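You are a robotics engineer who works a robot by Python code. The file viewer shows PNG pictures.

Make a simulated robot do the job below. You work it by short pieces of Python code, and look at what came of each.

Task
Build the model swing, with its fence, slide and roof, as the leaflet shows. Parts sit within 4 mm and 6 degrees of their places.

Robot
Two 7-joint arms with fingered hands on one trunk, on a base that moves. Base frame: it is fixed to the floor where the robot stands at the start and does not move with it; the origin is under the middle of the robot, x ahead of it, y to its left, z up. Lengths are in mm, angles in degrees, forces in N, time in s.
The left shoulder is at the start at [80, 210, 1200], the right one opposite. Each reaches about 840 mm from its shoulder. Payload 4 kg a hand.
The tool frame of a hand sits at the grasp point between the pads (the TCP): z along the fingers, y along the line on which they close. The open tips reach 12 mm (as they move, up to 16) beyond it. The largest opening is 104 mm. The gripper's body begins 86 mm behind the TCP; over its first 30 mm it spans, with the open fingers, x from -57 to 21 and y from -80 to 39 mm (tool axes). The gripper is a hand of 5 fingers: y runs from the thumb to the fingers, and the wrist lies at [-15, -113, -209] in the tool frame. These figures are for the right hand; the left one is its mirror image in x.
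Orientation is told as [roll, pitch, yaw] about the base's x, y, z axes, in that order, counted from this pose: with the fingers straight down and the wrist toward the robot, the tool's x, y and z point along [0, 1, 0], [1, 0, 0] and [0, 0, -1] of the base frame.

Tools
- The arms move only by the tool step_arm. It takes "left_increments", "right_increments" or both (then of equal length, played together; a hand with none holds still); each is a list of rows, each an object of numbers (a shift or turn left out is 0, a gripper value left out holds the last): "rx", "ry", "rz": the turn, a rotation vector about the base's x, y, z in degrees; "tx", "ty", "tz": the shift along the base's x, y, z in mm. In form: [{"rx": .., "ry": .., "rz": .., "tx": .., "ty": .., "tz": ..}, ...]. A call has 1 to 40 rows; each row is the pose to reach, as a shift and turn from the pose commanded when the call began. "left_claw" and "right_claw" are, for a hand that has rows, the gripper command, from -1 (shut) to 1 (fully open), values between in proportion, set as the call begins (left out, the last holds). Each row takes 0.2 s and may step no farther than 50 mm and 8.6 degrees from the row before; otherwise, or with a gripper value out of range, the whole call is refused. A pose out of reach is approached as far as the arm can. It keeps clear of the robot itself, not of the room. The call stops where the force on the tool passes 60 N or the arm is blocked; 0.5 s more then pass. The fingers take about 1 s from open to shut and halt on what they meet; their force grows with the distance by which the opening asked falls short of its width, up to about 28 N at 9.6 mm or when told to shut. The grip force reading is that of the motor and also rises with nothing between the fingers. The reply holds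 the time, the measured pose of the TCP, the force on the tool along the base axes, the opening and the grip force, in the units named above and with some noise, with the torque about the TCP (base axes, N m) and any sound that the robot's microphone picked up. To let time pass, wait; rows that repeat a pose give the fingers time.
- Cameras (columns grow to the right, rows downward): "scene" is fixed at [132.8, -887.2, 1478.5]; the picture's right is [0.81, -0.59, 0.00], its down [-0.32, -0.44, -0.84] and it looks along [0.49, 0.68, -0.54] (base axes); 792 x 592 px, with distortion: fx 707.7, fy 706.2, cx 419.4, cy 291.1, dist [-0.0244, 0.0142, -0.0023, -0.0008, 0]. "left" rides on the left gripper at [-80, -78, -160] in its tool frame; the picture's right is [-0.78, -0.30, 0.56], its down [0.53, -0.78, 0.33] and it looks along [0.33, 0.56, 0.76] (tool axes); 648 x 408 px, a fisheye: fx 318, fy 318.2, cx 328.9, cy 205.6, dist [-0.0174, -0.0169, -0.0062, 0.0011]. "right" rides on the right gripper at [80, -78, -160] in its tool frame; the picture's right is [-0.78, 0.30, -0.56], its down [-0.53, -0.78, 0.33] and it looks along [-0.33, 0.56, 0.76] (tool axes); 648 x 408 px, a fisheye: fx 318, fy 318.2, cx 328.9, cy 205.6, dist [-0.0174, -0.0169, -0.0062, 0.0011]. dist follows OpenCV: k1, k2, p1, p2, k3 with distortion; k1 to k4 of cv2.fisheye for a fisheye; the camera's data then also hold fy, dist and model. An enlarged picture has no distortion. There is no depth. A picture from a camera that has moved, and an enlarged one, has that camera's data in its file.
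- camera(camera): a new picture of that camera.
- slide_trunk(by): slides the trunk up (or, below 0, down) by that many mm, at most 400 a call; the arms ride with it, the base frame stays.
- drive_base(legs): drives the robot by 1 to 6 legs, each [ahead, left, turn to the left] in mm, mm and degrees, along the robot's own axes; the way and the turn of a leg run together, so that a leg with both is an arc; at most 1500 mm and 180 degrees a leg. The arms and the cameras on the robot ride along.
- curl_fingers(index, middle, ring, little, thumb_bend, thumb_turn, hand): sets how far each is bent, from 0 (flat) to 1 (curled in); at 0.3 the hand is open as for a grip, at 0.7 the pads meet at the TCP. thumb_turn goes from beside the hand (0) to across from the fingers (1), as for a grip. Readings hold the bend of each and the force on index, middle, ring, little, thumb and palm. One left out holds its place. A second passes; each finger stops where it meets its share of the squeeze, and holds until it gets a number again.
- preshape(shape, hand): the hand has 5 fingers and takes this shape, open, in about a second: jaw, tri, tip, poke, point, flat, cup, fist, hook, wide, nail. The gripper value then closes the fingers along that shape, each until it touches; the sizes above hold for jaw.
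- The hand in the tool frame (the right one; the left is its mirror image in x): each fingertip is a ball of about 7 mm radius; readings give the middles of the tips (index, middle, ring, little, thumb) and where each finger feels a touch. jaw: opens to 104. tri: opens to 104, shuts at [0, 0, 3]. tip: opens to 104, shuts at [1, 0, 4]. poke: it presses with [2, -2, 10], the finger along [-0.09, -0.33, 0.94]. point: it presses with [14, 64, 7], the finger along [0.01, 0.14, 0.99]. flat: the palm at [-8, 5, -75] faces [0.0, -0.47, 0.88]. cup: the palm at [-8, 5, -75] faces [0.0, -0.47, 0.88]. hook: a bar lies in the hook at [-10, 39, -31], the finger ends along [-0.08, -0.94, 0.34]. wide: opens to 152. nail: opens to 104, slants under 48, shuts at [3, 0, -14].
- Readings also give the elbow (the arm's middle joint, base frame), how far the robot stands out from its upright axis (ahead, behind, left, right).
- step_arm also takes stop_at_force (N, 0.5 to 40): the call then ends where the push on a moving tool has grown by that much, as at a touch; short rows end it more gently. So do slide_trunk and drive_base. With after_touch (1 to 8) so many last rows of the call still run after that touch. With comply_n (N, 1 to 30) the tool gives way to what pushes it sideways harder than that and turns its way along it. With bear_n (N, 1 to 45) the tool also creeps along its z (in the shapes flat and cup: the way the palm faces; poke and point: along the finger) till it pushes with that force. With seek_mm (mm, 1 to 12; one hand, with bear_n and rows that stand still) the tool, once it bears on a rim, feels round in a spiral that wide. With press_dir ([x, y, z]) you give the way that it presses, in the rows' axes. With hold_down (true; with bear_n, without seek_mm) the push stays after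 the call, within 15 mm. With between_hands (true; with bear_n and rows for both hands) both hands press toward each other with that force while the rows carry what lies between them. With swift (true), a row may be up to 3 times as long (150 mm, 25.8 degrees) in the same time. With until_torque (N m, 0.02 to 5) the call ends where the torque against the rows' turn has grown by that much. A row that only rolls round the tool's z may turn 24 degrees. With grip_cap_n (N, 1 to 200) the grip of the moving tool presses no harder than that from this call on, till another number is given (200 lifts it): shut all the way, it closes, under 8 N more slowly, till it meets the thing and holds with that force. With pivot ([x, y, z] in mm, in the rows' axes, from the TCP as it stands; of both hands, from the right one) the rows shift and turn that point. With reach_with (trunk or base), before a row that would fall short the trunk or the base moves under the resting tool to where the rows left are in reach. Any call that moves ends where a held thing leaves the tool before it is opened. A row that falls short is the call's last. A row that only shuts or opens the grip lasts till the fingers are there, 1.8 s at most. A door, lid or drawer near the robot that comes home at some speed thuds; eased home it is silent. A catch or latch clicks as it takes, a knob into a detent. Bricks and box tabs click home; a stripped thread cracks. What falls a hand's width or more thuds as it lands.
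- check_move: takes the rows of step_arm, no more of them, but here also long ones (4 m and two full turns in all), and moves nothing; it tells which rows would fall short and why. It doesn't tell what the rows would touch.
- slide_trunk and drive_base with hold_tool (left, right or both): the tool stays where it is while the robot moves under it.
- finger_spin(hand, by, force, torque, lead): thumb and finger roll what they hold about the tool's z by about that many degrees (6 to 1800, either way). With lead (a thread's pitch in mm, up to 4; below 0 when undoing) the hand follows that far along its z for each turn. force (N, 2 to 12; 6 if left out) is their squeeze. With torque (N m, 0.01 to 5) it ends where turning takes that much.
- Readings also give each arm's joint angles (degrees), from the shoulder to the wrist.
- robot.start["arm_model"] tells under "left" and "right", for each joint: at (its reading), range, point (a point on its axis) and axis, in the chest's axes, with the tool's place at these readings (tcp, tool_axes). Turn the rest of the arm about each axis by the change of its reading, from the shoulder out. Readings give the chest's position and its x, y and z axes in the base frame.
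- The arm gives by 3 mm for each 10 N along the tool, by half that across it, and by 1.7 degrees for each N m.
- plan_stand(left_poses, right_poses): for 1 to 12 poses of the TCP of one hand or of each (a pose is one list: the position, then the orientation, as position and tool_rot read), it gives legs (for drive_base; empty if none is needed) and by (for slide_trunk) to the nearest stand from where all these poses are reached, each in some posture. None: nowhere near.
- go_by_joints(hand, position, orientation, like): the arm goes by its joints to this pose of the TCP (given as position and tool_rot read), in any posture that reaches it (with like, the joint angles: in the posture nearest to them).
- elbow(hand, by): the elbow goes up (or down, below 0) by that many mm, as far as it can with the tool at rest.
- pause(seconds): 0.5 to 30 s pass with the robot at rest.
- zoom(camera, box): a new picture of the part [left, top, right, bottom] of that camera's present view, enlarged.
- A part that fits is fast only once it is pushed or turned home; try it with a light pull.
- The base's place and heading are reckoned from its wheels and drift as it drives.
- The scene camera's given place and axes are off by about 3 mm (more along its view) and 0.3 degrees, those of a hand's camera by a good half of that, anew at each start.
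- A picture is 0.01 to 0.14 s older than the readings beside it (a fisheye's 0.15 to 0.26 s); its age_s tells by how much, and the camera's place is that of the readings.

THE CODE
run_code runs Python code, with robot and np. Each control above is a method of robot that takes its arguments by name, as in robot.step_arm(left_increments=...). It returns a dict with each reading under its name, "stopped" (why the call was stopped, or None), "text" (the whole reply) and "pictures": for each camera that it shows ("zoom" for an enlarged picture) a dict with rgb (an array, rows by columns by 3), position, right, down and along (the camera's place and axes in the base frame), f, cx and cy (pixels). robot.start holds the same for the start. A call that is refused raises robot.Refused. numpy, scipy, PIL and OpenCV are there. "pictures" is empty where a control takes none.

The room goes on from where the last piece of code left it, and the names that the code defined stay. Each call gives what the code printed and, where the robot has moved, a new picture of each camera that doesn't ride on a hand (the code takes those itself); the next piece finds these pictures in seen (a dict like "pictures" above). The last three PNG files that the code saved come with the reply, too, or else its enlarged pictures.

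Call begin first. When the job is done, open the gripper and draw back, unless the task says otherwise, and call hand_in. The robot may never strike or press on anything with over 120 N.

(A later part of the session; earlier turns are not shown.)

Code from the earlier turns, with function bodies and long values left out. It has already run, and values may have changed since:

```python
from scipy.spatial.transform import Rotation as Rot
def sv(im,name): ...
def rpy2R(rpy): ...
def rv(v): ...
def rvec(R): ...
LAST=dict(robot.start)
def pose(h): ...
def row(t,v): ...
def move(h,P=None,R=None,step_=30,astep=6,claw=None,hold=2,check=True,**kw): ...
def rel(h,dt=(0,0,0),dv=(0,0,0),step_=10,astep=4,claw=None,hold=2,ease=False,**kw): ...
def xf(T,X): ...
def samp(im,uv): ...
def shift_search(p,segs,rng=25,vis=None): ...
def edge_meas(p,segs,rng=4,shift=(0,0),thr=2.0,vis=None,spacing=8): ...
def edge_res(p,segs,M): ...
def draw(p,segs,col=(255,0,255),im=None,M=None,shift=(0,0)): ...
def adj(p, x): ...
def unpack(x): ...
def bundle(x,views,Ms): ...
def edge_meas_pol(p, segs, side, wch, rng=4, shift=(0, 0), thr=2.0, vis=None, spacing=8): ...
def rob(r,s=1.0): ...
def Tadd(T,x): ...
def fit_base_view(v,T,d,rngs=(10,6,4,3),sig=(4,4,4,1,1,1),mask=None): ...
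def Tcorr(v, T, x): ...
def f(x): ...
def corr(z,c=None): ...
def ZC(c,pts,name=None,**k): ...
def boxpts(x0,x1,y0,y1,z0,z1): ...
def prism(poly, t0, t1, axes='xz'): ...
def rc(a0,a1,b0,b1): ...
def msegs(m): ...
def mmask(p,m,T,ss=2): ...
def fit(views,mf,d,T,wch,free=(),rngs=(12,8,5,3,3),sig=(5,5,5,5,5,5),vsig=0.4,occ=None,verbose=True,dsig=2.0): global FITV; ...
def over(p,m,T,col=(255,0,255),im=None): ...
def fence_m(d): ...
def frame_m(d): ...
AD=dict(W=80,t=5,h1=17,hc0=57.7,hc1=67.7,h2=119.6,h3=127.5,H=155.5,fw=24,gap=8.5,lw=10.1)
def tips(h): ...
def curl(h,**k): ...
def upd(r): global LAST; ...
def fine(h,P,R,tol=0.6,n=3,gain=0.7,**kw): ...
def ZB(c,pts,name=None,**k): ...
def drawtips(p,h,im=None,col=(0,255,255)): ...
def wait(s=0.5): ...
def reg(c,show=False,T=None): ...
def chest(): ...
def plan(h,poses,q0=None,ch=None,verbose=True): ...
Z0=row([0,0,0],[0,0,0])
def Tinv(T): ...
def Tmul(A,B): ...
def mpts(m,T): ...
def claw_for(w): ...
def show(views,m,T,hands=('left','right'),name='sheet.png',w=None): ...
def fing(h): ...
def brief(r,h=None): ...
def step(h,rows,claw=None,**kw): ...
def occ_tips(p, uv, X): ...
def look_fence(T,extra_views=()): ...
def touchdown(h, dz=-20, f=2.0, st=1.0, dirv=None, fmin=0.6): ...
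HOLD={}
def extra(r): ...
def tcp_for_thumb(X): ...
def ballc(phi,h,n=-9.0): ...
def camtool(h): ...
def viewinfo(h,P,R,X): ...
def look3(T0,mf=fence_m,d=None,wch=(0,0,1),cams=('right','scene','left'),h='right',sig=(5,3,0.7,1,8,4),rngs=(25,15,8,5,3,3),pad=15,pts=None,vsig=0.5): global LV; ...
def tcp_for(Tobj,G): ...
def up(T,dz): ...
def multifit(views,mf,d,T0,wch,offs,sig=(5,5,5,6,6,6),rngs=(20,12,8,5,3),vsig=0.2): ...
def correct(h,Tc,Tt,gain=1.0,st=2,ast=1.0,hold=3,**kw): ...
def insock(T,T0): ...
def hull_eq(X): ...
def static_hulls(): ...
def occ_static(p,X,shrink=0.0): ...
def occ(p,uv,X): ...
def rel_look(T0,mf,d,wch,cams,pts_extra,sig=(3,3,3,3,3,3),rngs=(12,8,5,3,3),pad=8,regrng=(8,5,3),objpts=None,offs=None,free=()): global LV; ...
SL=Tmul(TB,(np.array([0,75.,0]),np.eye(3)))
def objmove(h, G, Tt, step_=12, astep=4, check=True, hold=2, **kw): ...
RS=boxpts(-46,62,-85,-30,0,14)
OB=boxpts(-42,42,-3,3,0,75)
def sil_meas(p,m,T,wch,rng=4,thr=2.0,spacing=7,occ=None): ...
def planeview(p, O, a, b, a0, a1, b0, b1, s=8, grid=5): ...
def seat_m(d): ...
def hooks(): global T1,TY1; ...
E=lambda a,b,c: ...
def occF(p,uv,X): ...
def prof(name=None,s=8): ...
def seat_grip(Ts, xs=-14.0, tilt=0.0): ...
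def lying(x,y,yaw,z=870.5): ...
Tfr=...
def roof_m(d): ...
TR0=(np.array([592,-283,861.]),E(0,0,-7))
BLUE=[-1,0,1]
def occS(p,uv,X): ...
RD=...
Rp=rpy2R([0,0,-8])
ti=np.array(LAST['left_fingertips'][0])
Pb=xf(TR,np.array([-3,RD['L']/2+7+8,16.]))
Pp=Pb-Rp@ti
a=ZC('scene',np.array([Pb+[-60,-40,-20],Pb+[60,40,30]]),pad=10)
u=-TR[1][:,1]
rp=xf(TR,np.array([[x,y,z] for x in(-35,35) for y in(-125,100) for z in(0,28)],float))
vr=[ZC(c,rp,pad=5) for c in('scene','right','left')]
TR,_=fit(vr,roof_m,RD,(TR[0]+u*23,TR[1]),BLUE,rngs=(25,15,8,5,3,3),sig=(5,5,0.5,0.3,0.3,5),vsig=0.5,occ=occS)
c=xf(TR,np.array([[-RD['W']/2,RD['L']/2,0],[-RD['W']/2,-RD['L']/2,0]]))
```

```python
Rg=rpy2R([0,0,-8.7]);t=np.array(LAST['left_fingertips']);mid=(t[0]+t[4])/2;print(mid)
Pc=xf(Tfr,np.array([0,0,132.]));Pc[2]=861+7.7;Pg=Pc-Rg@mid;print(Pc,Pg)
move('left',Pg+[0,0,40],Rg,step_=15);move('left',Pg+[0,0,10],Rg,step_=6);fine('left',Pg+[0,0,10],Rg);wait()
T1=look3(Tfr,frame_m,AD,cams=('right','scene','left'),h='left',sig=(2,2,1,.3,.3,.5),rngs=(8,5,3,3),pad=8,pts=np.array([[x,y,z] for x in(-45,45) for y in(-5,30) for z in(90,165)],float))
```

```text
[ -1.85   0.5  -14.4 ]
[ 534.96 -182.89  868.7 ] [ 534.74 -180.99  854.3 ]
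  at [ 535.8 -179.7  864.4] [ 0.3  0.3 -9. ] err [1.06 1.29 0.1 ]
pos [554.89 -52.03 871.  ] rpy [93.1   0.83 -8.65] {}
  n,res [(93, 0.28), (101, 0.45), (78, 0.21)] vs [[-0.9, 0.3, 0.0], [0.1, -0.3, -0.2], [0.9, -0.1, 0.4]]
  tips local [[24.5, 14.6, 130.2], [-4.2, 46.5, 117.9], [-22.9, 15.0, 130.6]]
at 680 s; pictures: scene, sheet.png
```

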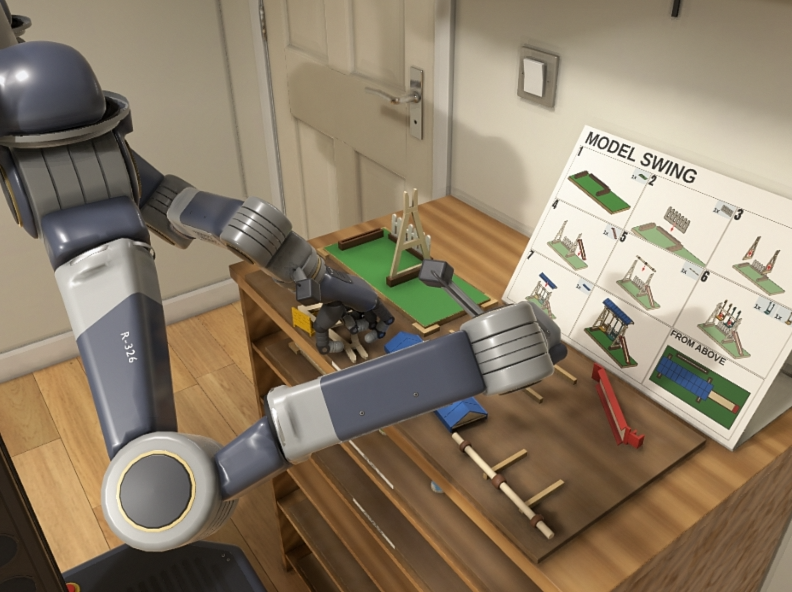

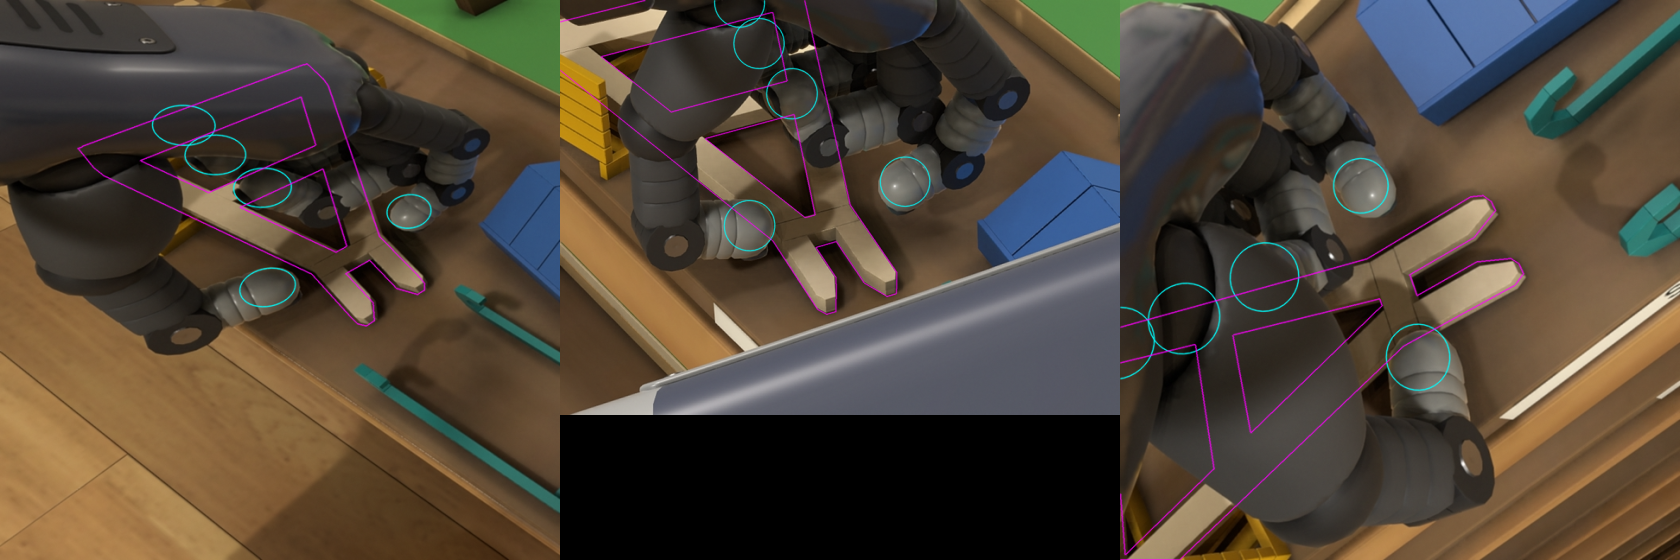

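```python
Tfr=T1
rel('left',(-1.0,-1.5,-5),step_=2);HOLD['left']=False
touchdown('left',dz=-10,f=2.5,st=1.0);fing('left');print(pose('left')[0])
r=step('left',[Z0]*3,bear_n=3);fing('left');print(pose('left')[0],LAST['left_force'] if 'left_force' in LAST else '')
r=step('left',[Z0]*8,claw=-1,grip_cap_n=5,bear_n=3);print(r['stopped']);wait();fing('left');print(pose('left')[0],LAST['left_mean force'])
T1=look3(Tfr,frame_m,AD,cams=('right','scene','left'),h='left',sig=(2,2,2,2,2,2),rngs=(8,5,3,3),pad=8)
```

```text
! stopped in row 9 (left hand): the force on the tool changed 
  touchdown moved [-1.1 -1.9 -5.3] dF [ 1.31 -0.54  2.69]
  tips [[-1.9, 23.9, -12.8], [9.1, -4.3, -46.7], [-2.2, -23.2, -14.8]] w 32.3 gf 0.0 ff [2.7, 0.1, 0.1, 0.1, 0.0, 0.0] touch [[-4.4, 20.9, -5.6], None, None, None, None]
[ 534.6 -183.5  855.5]
  tips [[-2.1, 24.4, -14.0], [9.1, -4.3, -46.7], [-2.2, -23.2, -14.8]] w 32.7 gf 0.1 ff [2.7, 0.0, 0.0, 0.1, 0.0, 0.0] touch [[-5.0, 19.2, -7.1], None, None, None, None]
[ 534.5 -183.3  855. ] [1.0, -0.8, 2.3]
None
  tips [[-2.2, 15.7, -14.6], [9.1, -3.7, -57.0], [-3.2, -18.1, -15.0]] w 19.2 gf 4.8 ff [6.4, 0.0, 0.0, 0.0, 6.5, 0.0] touch [[-1.6, 11.8, -10.3], None, None, None, [-3.1, -13.0, -11.7]]
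[ 533.9 -181.4  854.8] [-0.95, 0.09, 2.78]
pos [556.63 -51.67 870.84] rpy [93.14  0.4  -9.6 ] {}
  n,res [(59, 0.37), (69, 0.37), (42, 0.41)] vs [[-0.2, 0.5, 0.3], [0.5, -0.2, 0.1], [-0.3, -0.2, -0.4]]
  tips local [[15.0, 5.9, 133.7], [-4.6, 47.7, 120.5], [-18.8, 6.3, 135.0]]
at 688 s; pictures: scene, sheet.png
```

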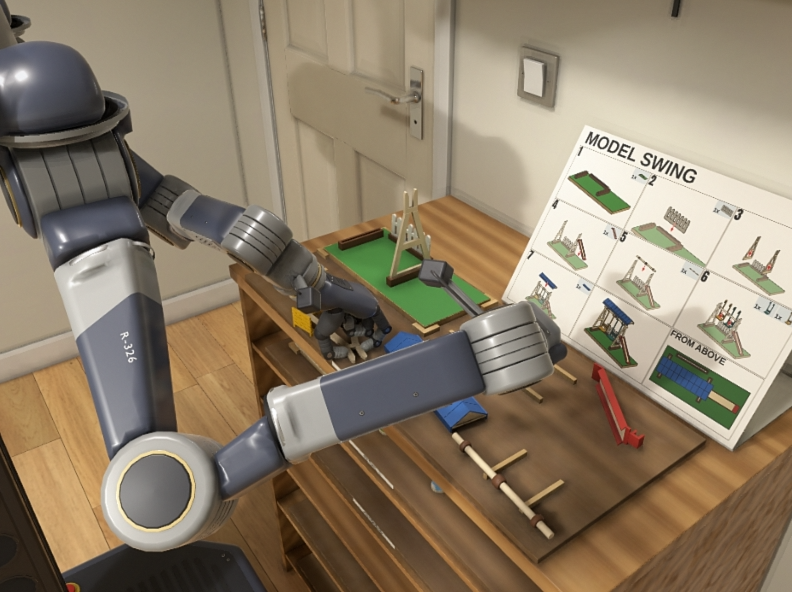

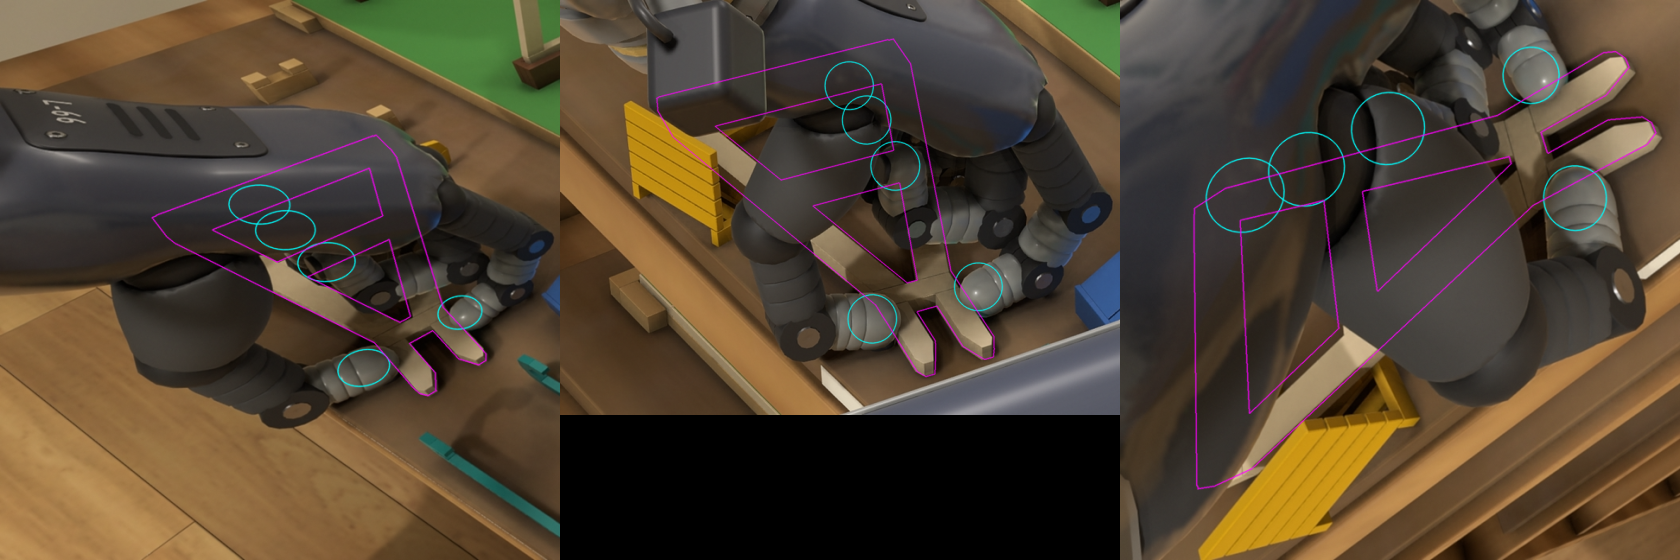

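```python
HOLD['left']=True;G=Tmul(Tinv(pose('left')),T1)
o=T1[0]+np.array([-0.8,-5,0]);o[2]=868.6
Tt=(o,E(82,0,-9.6))
r=objmove('left',G,Tt,step_=6);fing('left');wait()
T1=look3(Tmul(pose('left'),G),frame_m,AD,cams=('right','scene','left'),h='left',sig=(2,2,2,3,3,3),rngs=(12,8,5,3,3),pad=8)
robot.pause(seconds=4);wait();fing('left')
T1=look3(Tmul(pose('left'),G),frame_m,AD,cams=('right','scene','left'),h='left',sig=(2,2,2,3,3,3),rngs=(12,8,5,3,3),pad=8)
```

```text
tips [[-2.9, 17.6, -13.4], [9.1, -3.7, -57.0], [-3.2, -18.1, -15.0]] w 18.6 gf 4.7 ff [4.5, 0.1, 0.0, 0.0, 4.5, 0.0] touch [[-0.7, 12.0, -9.6], None, None, None, [-0.1, -11.8, -8.9]]
pos [555.42 -57.76 867.54] rpy [82.82 -2.31 -9.12] {}
  n,res [(53, 0.35), (94, 0.35), (61, 0.45)] vs [[-0.9, 0.1, -0.1], [-0.1, -0.4, -0.5], [1.1, 0.2, 0.5]]
  tips local [[18.5, 3.7, 134.5], [-1.2, 47.3, 120.1], [-17.1, 6.8, 135.1]]
  tips [[-3.1, 17.5, -13.9], [9.1, -3.7, -57.0], [-3.2, -18.1, -15.0]] w 19.2 gf 4.8 ff [5.7, 0.0, 0.0, 0.1, 5.8, 0.0] touch [[0.3, 11.6, -9.5], None, None, None, [-0.6, -13.2, -8.7]]
pos [553.67 -57.07 868.24] rpy [83.11 -3.94 -8.13] {}
  n,res [(50, 0.48), (95, 0.46), (60, 0.47)] vs [[-0.8, 0.1, -0.1], [-0.0, -0.5, -0.6], [1.1, 0.3, 0.5]]
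  tips local [[18.6, 3.5, 135.2], [0.5, 47.1, 120.1], [-16.8, 7.2, 135.1]]
at 695 s; pictures: scene, sheet.png
```

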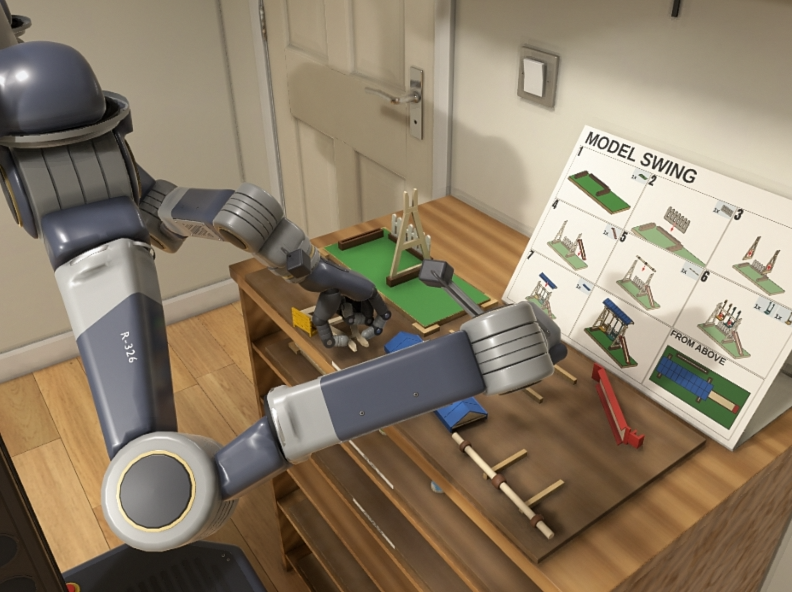

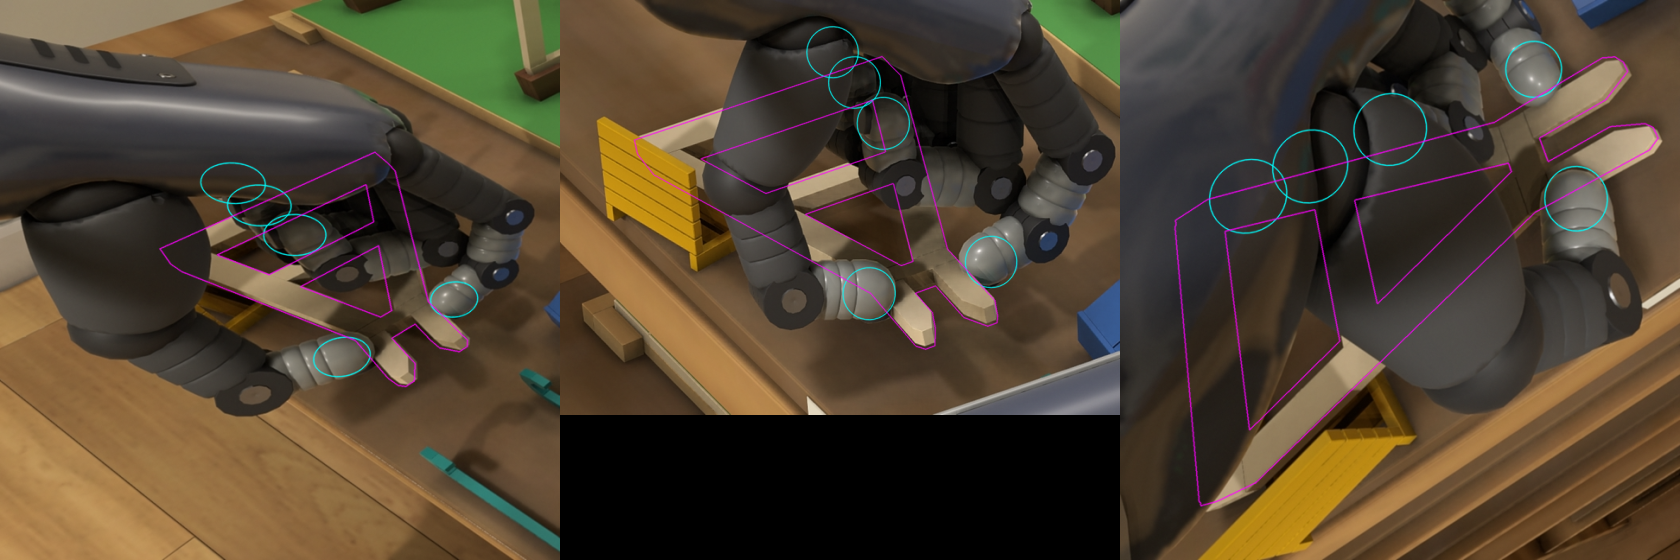

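```python
G=Tmul(Tinv(pose('left')),T1);print(G)
o=T1[0].copy()
Ta=(o+[0,0,1.5],Rot.from_euler('z',-8,degrees=True).as_matrix()@E(45,0,0)@Rot.from_euler('z',4,degrees=True).as_matrix())
Tb=(np.array([o[0],o[1],893.]),E(0,0,-4))
plan('left',[tcp_for(Ta,G),tcp_for(Tb,G),tcp_for(up(insock(SL,SL) if False else SL,19),G)])
r=objmove('left',G,Ta,step_=16,astep=7,hold=0);fing('left')
if not r['stopped']:
    r=objmove('left',G,Tb,step_=18,astep=7);wait();fing('left')
T1=look3(Tmul(pose('left'),G),frame_m,AD,cams=('right','scene','left'),h='left',sig=(3,3,3,5,5,5),rngs=(20,12,8,5,3,3),pad=15)
```

```text
(array([132.05,  -1.43, -18.07]), array([[ 0.  , -0.07, -1.  ],
       [ 1.  , -0.07,  0.  ],
       [-0.07, -1.  ,  0.07]]))
left [ 540. -157.  957.] err 0.0 path 0.0 q [  5.  16. -51. 108.  16. -59.  61.] margin 39.0 elbow [297. 230. 927.] wrist [ 452.   25. 1083.]
left [ 553.  -66. 1026.] err 0.0 path 0.0 q [ 25.  -5. -35. 105.  83. -52.  13.] margin 42.0 elbow [183. 201. 921.] wrist [470. 155. 997.]
left [ 707.   63. 1024.] err 0.0 path 0.0 q [ 29.  23. -26.  76.  99. -59.   9.] margin 56.0 elbow [311. 265. 936.] wrist [606. 278. 994.]
  tips [[-3.2, 16.6, -13.6], [9.1, -3.7, -57.0], [-2.6, -18.3, -15.0]] w 19.2 gf 4.8 ff [4.6, 0.1, 0.0, 0.0, 4.9, 0.0] touch [[0.7, 10.9, -9.2], None, None, None, [0.3, -13.4, -8.3]]
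  tips [[-3.2, 16.6, -13.6], [9.1, -3.7, -57.0], [-2.6, -18.3, -15.0]] w 18.5 gf 4.8 ff [4.4, 0.0, 0.0, 0.0, 4.9, 0.0] touch [[0.1, 10.6, -8.7], None, None, None, [0.5, -12.7, -8.3]]
pos [558.46 -57.7  893.47] rpy [ 0.9  -1.48 -3.51] {}
  n,res [(234, 0.28), (215, 0.35), (28, 0.19)] vs [[-0.7, 0.3, -0.1], [0.4, -0.3, -0.1], [0.2, 0.0, 0.2]]
  tips local [[17.6, 5.5, 134.9], [0.5, 49.3, 119.5], [-17.0, 9.7, 135.0]]
at 701 s; pictures: scene, sheet.png
```

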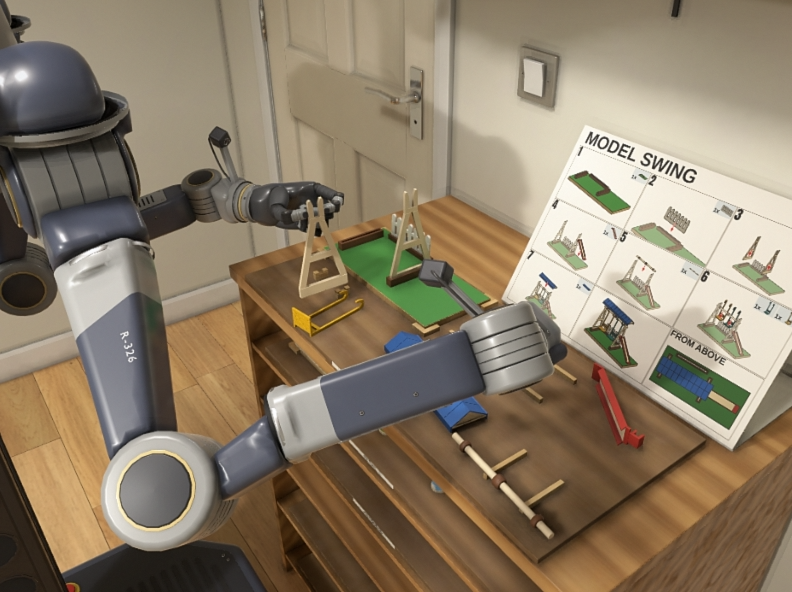

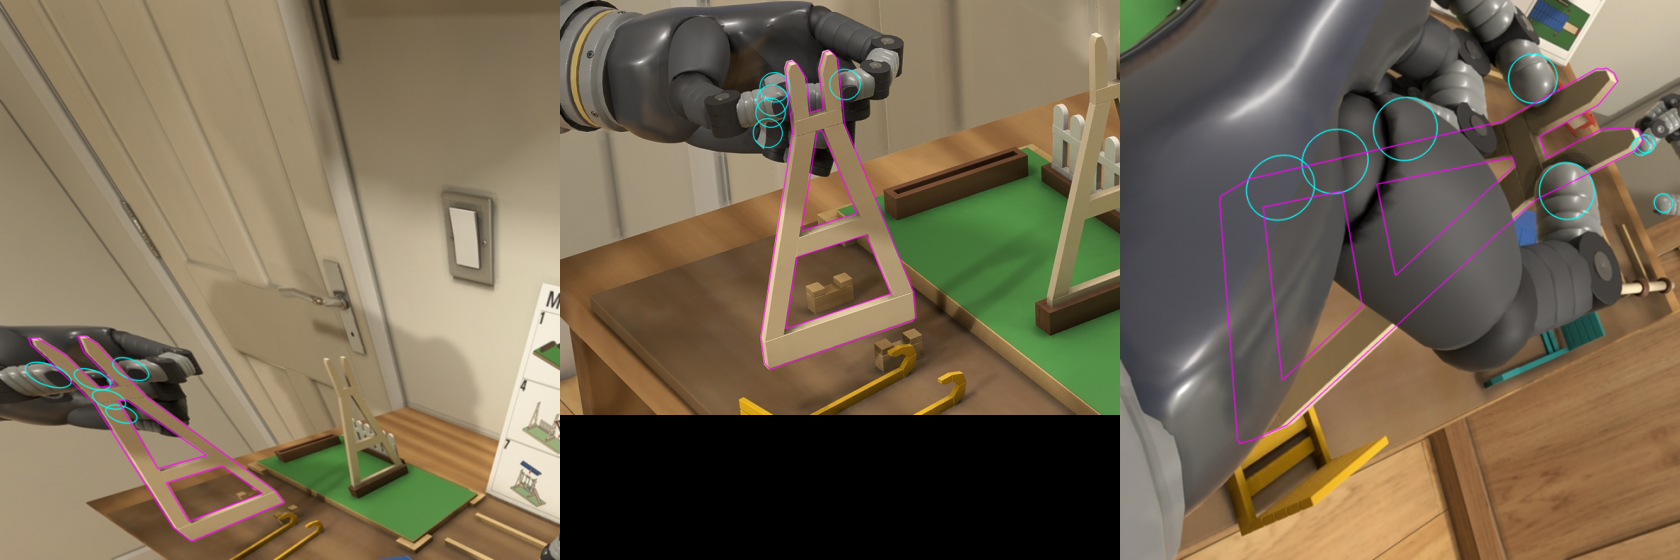

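```python
G=Tmul(Tinv(pose('left')),T1)
def both(Lp,Rp,n,ls=(0,1),rs=(0,1),hold=2,**kw):
    out={}
    for h,tp,(a,b) in(('left',Lp,ls),('right',Rp,rs)):
        P,R=pose(h);s=np.clip((np.arange(1,n+1)/n-a)/(b-a),0,1);s=3*s**2-2*s**3
        rows=[row((np.asarray(tp[0])-P)*k,rvec(tp[1]@R.T)*k) for k in s];out[h+'_increments']=rows+[rows[-1]]*hold
    t=robot.check_move(**out)['text']
    if not t.startswith('every row is in reach'): print(t);raise Exception('unreachable')
    r=upd(robot.step_arm(**out,**kw));extra(r);return r
Pr=np.array([585,-35,955.]);Rr=rpy2R([0,-8,0])
print(viewinfo('right',Pr,Rr,SL[0]+[0,0,14]),SL[0]);plan('right',[(Pr,Rr)])
r=both(tcp_for(up(SL,21),G),(Pr,Rr),15,ls=(0,0.65),rs=(0.1,1));wait();fing('left')
print(RS,OB)
LS=RS*np.array([1,-1,1])
T1=rel_look(Tmul(pose('left'),G),frame_m,AD,(0,0,1),('right','scene'),LS,sig=(3,3,3,4,4,4),rngs=(20,12,8,5,3,3))
print(insock(T1,SL))
```

```text
(array([ 485.,   45., 1103.]), np.float64(312.0), np.float64(221.0), np.float64(121.0)) [706.31  72.7  871.6 ]
right [585. -35. 955.] err 0.0 path 0.0 q [  23.   42.  -77.  117.    4. -101.   62.] margin 14.0 elbow [ 402. -306.  995.] wrist [ 443.  -50. 1146.]
  tips [[-3.2, 16.6, -13.6], [9.1, -3.7, -57.0], [-2.6, -18.3, -15.0]] w 18.5 gf 4.6 ff [4.4, 0.0, 0.1, 0.1, 4.7, 0.0] touch [[-0.1, 10.5, -9.0], None, None, None, [1.0, -12.5, -7.9]]
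[[-46. -85.   0.]
 [-46. -85.  14.]
 [-46. -30.   0.]
 [-46. -30.  14.]
 [ 62. -85.   0.]
 [ 62. -85.  14.]
 [ 62. -30.   0.]
 [ 62. -30.  14.]] [[-42.  -3.   0.]
 [-42.  -3.  75.]
 [-42.   3.   0.]
 [-42.   3.  75.]
 [ 42.  -3.   0.]
 [ 42.  -3.  75.]
 [ 42.   3.   0.]
 [ 42.   3.  75.]]
 | right off [1.  0.4 0.3] n=35 e=0.38 | scene off [-0.3  0.2 -0. ] n=50 e=0.27
pos [706.72  73.19 891.32] rpy [-0.51  0.02  1.07] {}
  n,res [(99, 0.18), (121, 0.32)] vs [[0.0, -0.0, 0.0], [-0.0, 0.0, -0.0]]
  in target frame [ 0.41  0.49 19.72] [-0.51  0.01  0.47]
(array([ 0.41,  0.49, 19.72]), array([[ 1.  , -0.01,  0.  ],
       [ 0.01,  1.  ,  0.01],
       [-0.  , -0.01,  1.  ]]))
at 705 s; pictures: scene, sheet.png
```

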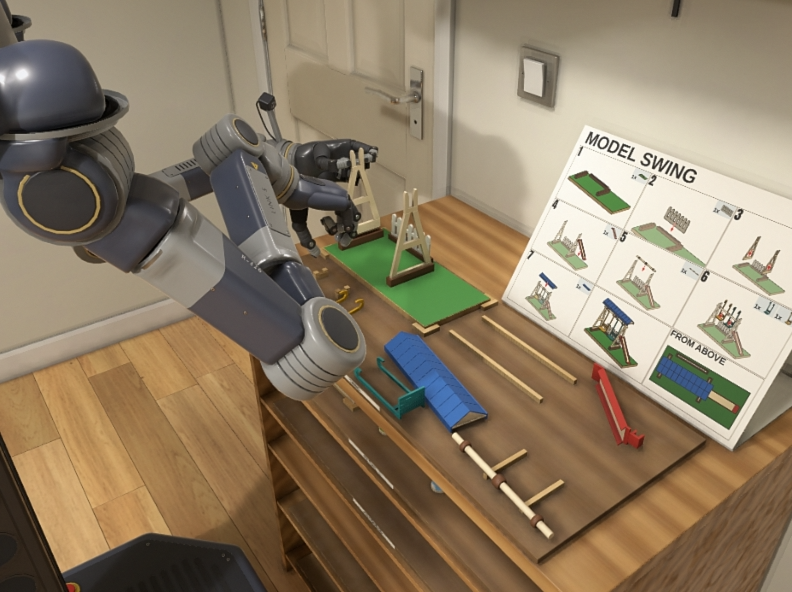

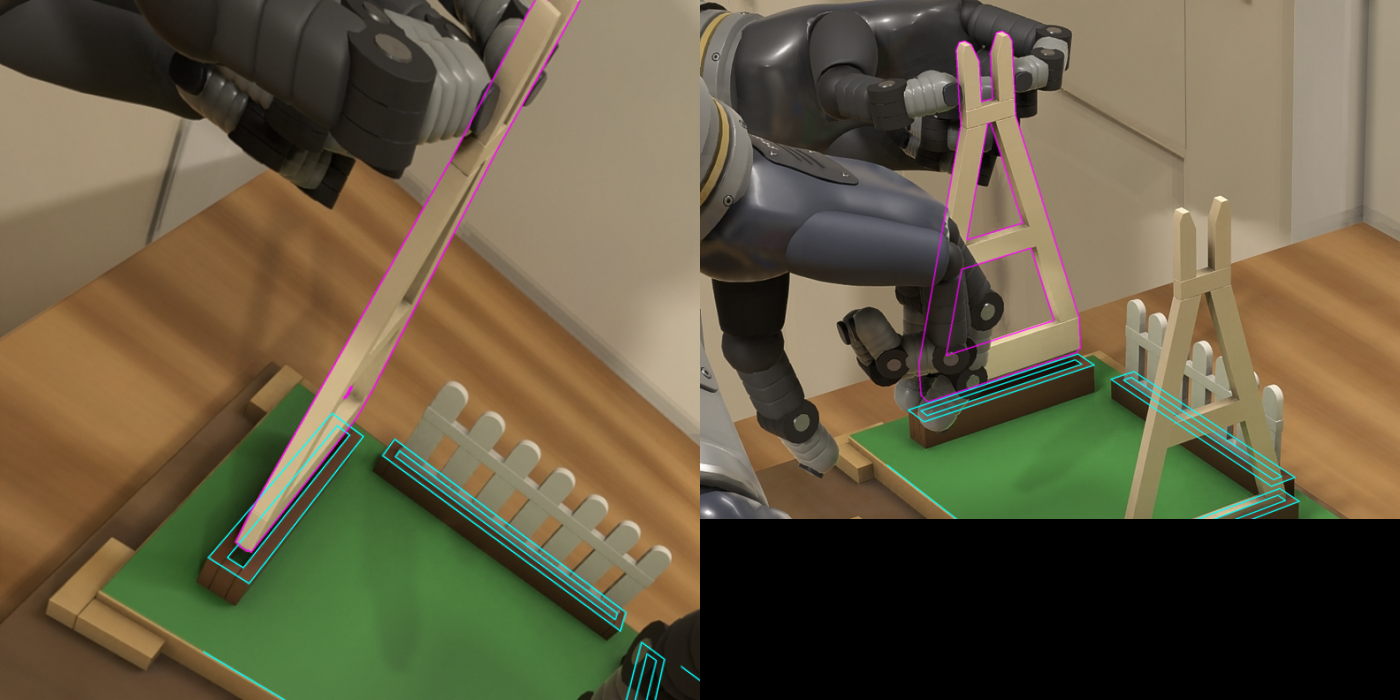

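```python
T1=correct('left',T1,up(SL,16.3))
T1=rel_look(T1,frame_m,AD,(0,0,1),('right','scene'),LS,sig=(2,2,2,2,2,2),rngs=(8,5,3,3));Ee=insock(T1,SL)
if abs(Ee[0][0])<0.8 and abs(Ee[0][1])<0.7:
    d_=SL[0]-T1[0]
    rows=[row((d_[0]*min(1,k/2),d_[1]*min(1,k/2),-k),(0,0,0)) for k in np.arange(1,9)]
    r=step('left',rows,stop_at_force=2.5);wait();fing('left');print(LAST['left_mean force'])
    T1=rel_look(up(SL,Ee[0][2]-7),frame_m,AD,(0,0,1),('right','scene'),LS,sig=(2,2,5,2,2,2),rngs=(20,12,8,5,3,3),objpts=None);Ee=insock(T1,SL)
```

```text
| right off [0.8 0.3 0.4] n=31 e=0.22 | scene off [-0.3  0.2  0. ] n=50 e=0.37
pos [703.86  73.1  888.32] rpy [0.24 0.91 1.58] {}
  n,res [(109, 0.37), (94, 0.73)] vs [[0.0, 0.0, 0.0], [0.0, 0.0, 0.0]]
  in target frame [-2.45  0.43 16.72] [0.23 0.92 0.97]
at 707 s; pictures: scene, sheet.png
```

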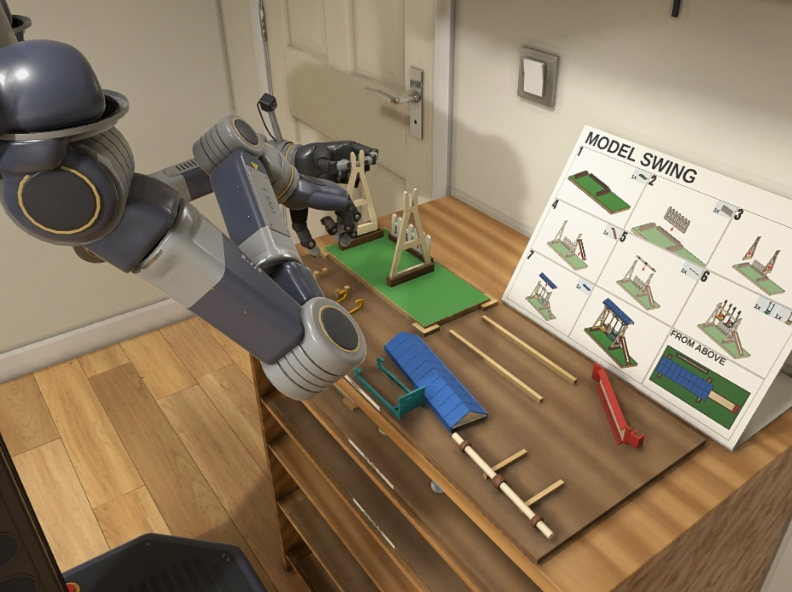

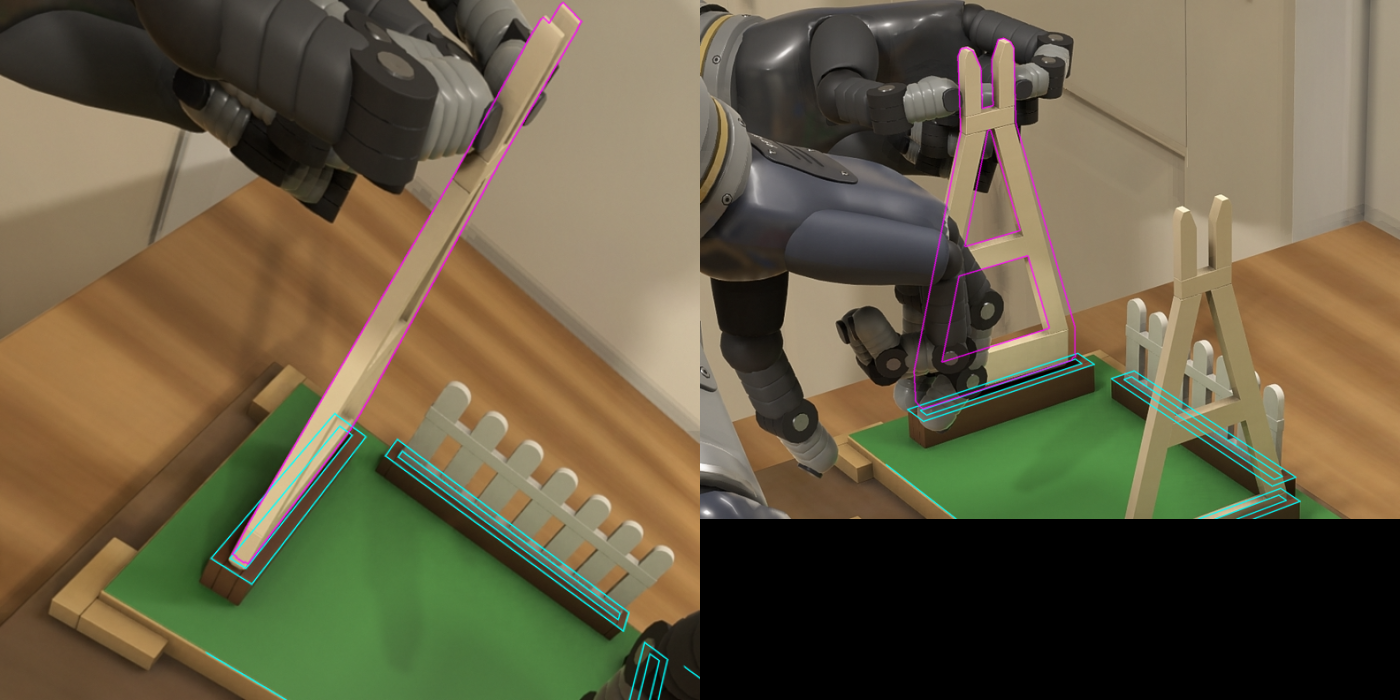

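```python
wait()
T1=rel_look(T1,frame_m,AD,(0,0,1),('right','scene'),LS,sig=(2,2,2,2,2,2),rngs=(8,5,3,3));Ee=insock(T1,SL);fing('left')
d_=up(SL,16.3)[0]-T1[0];print(d_)
r=rel('left',d_,step_=1.5,hold=3);wait()
T1=rel_look((T1[0]+d_,T1[1]),frame_m,AD,(0,0,1),('right','scene'),LS,sig=(2,2,2,2,2,2),rngs=(10,8,5,3,3));Ee=insock(T1,SL);fing('left')
```

```text
| right off [0.6 0.2 0.8] n=35 e=0.25 | scene off [-0.2  0.2 -0.1] n=40 e=0.17
pos [700.04  72.76 888.43] rpy [0.14 2.43 1.62] {}
  n,res [(118, 0.17), (116, 0.47)] vs [[0.0, 0.0, 0.0], [0.0, -0.0, -0.0]]
  in target frame [-6.28  0.13 16.83] [0.12 2.43 1.02]
  tips [[-3.2, 16.6, -13.6], [9.1, -3.7, -57.0], [-2.7, -18.2, -15.1]] w 18.4 gf 5.0 ff [4.2, 0.0, 0.0, 0.1, 4.3, 0.0] touch [[-0.3, 11.2, -9.2], None, None, None, [0.4, -12.6, -7.1]]
[ 6.28 -0.06 -0.53]
 | right off [0.6 0.3 0.7] n=37 e=0.36 | scene off [-0.2  0.2 -0.1] n=34 e=0.09
pos [706.16  72.22 887.86] rpy [0.18 2.5  1.67] {}
  n,res [(109, 0.14), (128, 0.39)] vs [[0.0, 0.0, 0.1], [-0.0, -0.0, -0.1]]
  in target frame [-0.16 -0.47 16.26] [0.16 2.5  1.07]
  tips [[-3.2, 16.6, -13.6], [9.1, -3.7, -57.0], [-2.7, -18.2, -15.1]] w 18.4 gf 5.0 ff [4.1, 0.0, 0.1, 0.0, 4.2, 0.0] touch [[0.4, 11.0, -9.3], None, None, None, [0.2, -12.6, -6.5]]
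at 710 s; pictures: scene, sheet.png
```

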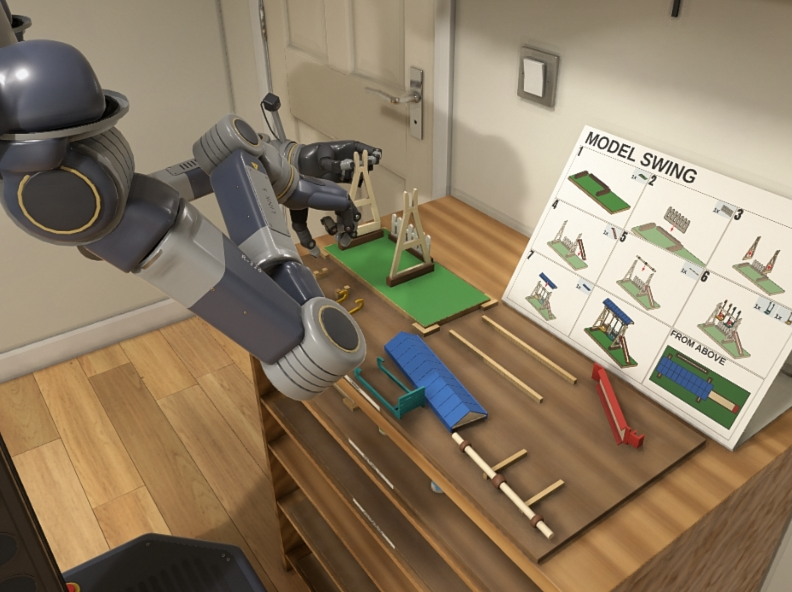

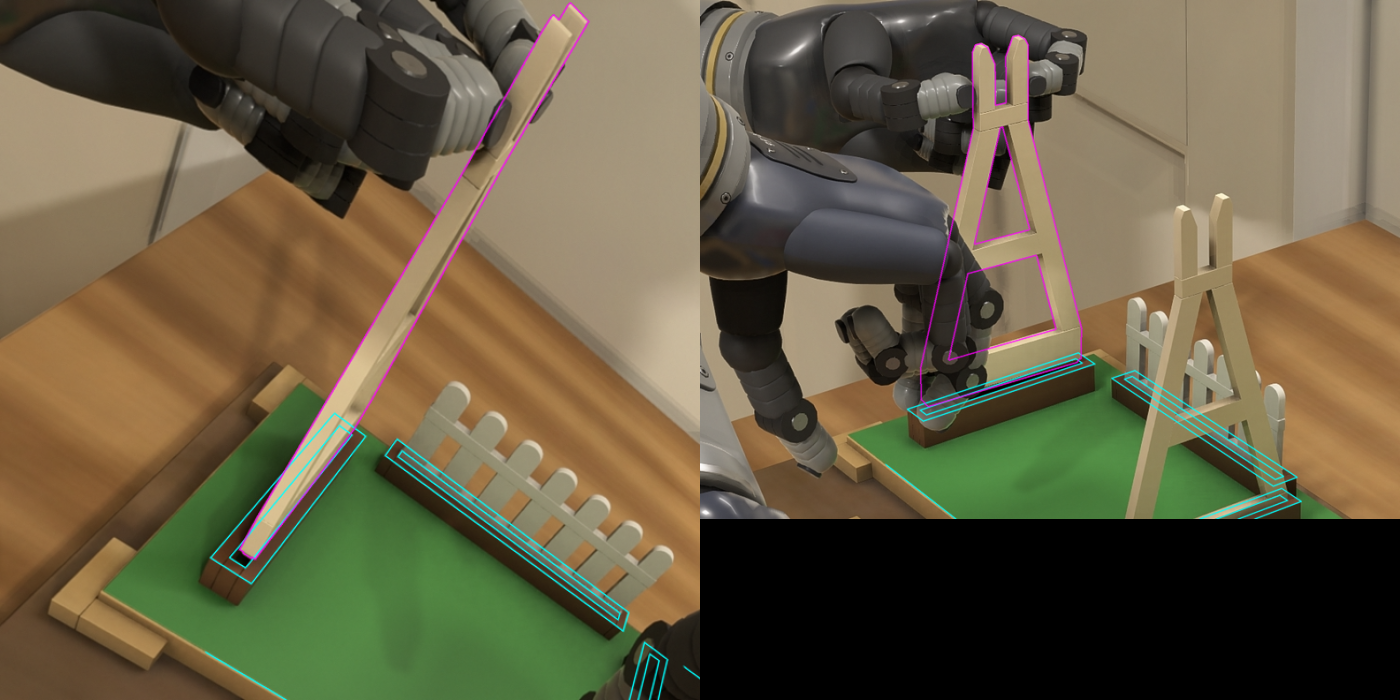

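```python
G=Tmul(Tinv(pose('left')),T1);P,R=pose('left');rows=[]
for z,a in((15.6,.6),(14.8,.7),(13.8,.75),(12.8,.8),(11.8,.9),(10.8,1),(9.5,1),(8,1),(6.5,1)):
    Rt=rv(rvec(SL[1]@T1[1].T)*a)@T1[1];Pn,Rn=tcp_for((SL[0]+[0,0,z],Rt),G);rows.append(row(Pn-P,rvec(Rn@R.T)))
r=step('left',rows,stop_at_force=3);wait();fing('left');print(LAST['left_mean force'])
T1=rel_look(Tmul(pose('left'),G),frame_m,AD,(0,0,1),('right','scene'),LS,sig=(2,2,5,2,2,2),rngs=(20,12,8,5,3,3));Ee=insock(T1,SL)
```

```text
tips [[-3.2, 16.6, -13.6], [9.1, -3.7, -57.0], [-2.7, -18.2, -15.1]] w 18.5 gf 4.8 ff [4.9, 0.0, 0.1, 0.0, 5.1, 0.0] touch [[0.0, 11.7, -9.4], None, None, None, [1.1, -13.9, -6.5]]
[-0.11, -0.2, -0.37]
 | right off [0.8 0.3 0.7] n=32 e=0.27 | scene off [-0.3  0.1  0. ] n=12 e=0.08
pos [706.42  73.02 878.92] rpy [-0.11 -0.12  0.47] {}
  n,res [(88, 0.18), (104, 0.26)] vs [[0.0, 0.0, 0.1], [-0.0, -0.0, -0.1]]
  in target frame [0.11 0.33 7.32] [-0.11 -0.12 -0.13]
at 713 s; pictures: scene, sheet.png
```

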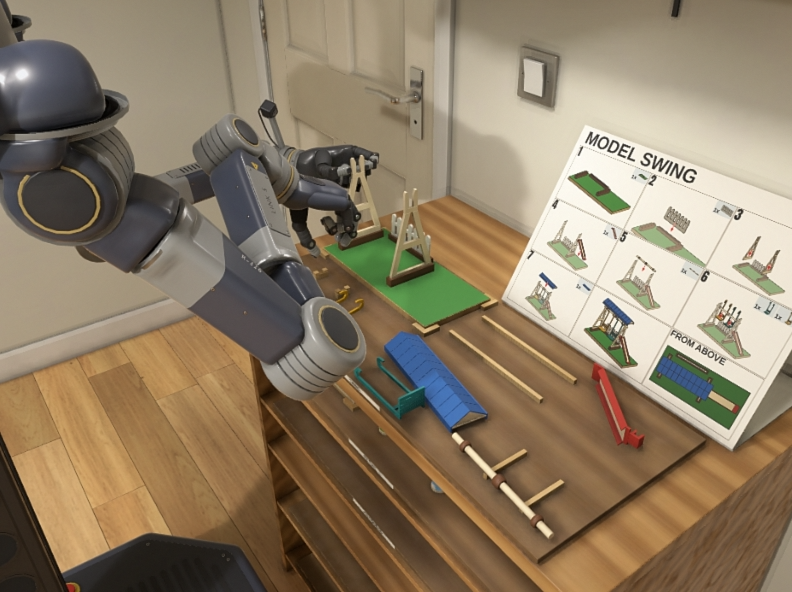

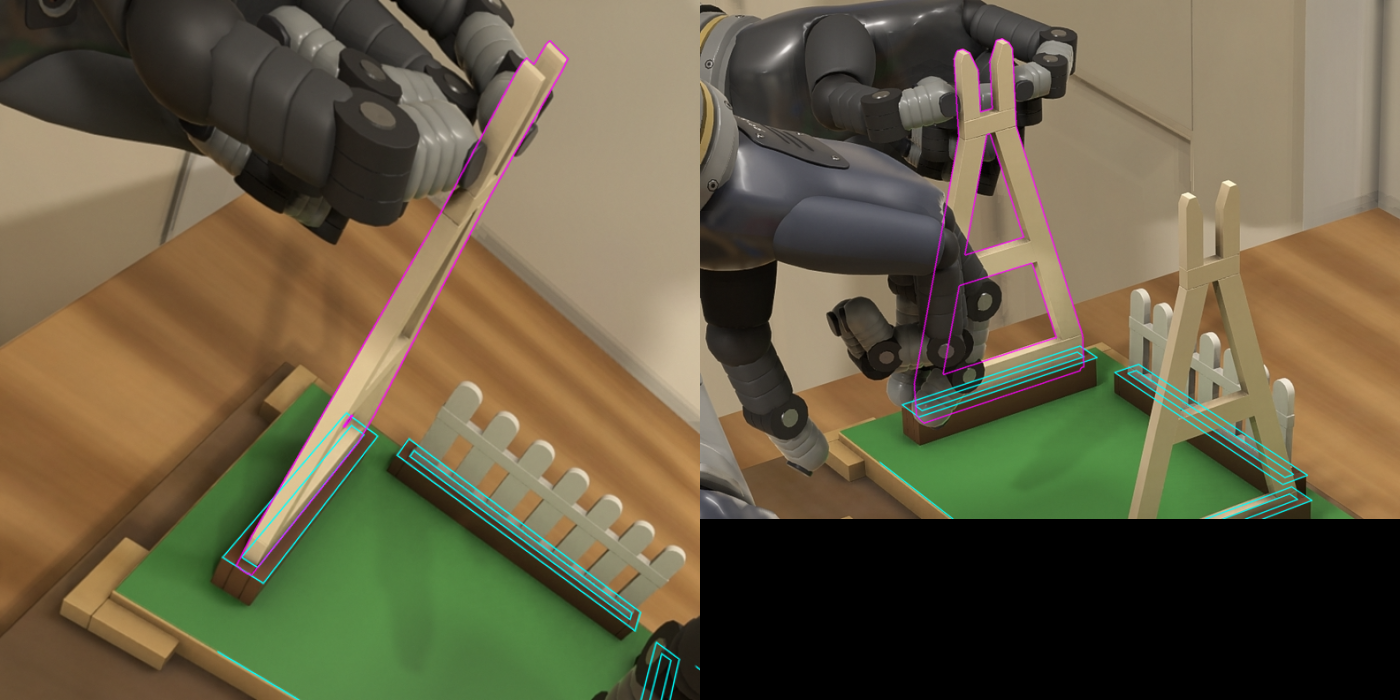

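```python
r=step('left',[row((0,0,-k),(0,0,0)) for k in np.arange(1,9)]+[row((0,0,-8),(0,0,0))],stop_at_force=2.5);wait();fing('left');print(LAST['left_mean force'],pose('left')[0])
step('left',[Z0]*6,claw=claw_for(36));HOLD['left']=False;fing('left')
rel('left',(0,30,0),step_=6);wait()
T1=rel_look(up(SL,0.8),frame_m,AD,(0,0,1),('right','scene'),LS,sig=(2,2,5,2,2,2),rngs=(12,8,5,3,3));Ee=insock(T1,SL)
```

```text
! stopped in row 9 (left hand): the force on the tool changed 
  tips [[-4.4, 15.9, -13.7], [9.1, -3.7, -57.0], [-2.7, -18.2, -15.1]] w 18.5 gf 5.2 ff [5.2, 0.0, 0.1, 0.0, 5.4, 0.0] touch [[-0.2, 11.0, -8.2], None, None, None, [0.4, -13.7, -7.6]]
[0.0, 0.1, -0.09] [ 705.5   63.7 1005.5]
  tips [[-1.9, 25.0, -12.9], [8.8, -4.3, -46.9], [-1.9, -27.0, -13.7]] w 35.9 gf 0.0 ff [0.1, 0.0, 0.0, 0.0, 0.0, 0.1] touch None
 | right off [0.8 0.4 0.8] n=19 e=0.28 | scene off [-0.3  0.1  0. ] n=13 e=0.04
pos [706.05  73.33 872.92] rpy [0.09 0.15 0.67] {}
  n,res [(92, 0.27), (103, 0.46)] vs [[-0.0, -0.0, -0.1], [0.0, 0.0, 0.1]]
  in target frame [-0.26  0.64  1.32] [0.09 0.15 0.07]
at 719 s; pictures: scene, sheet.png
```

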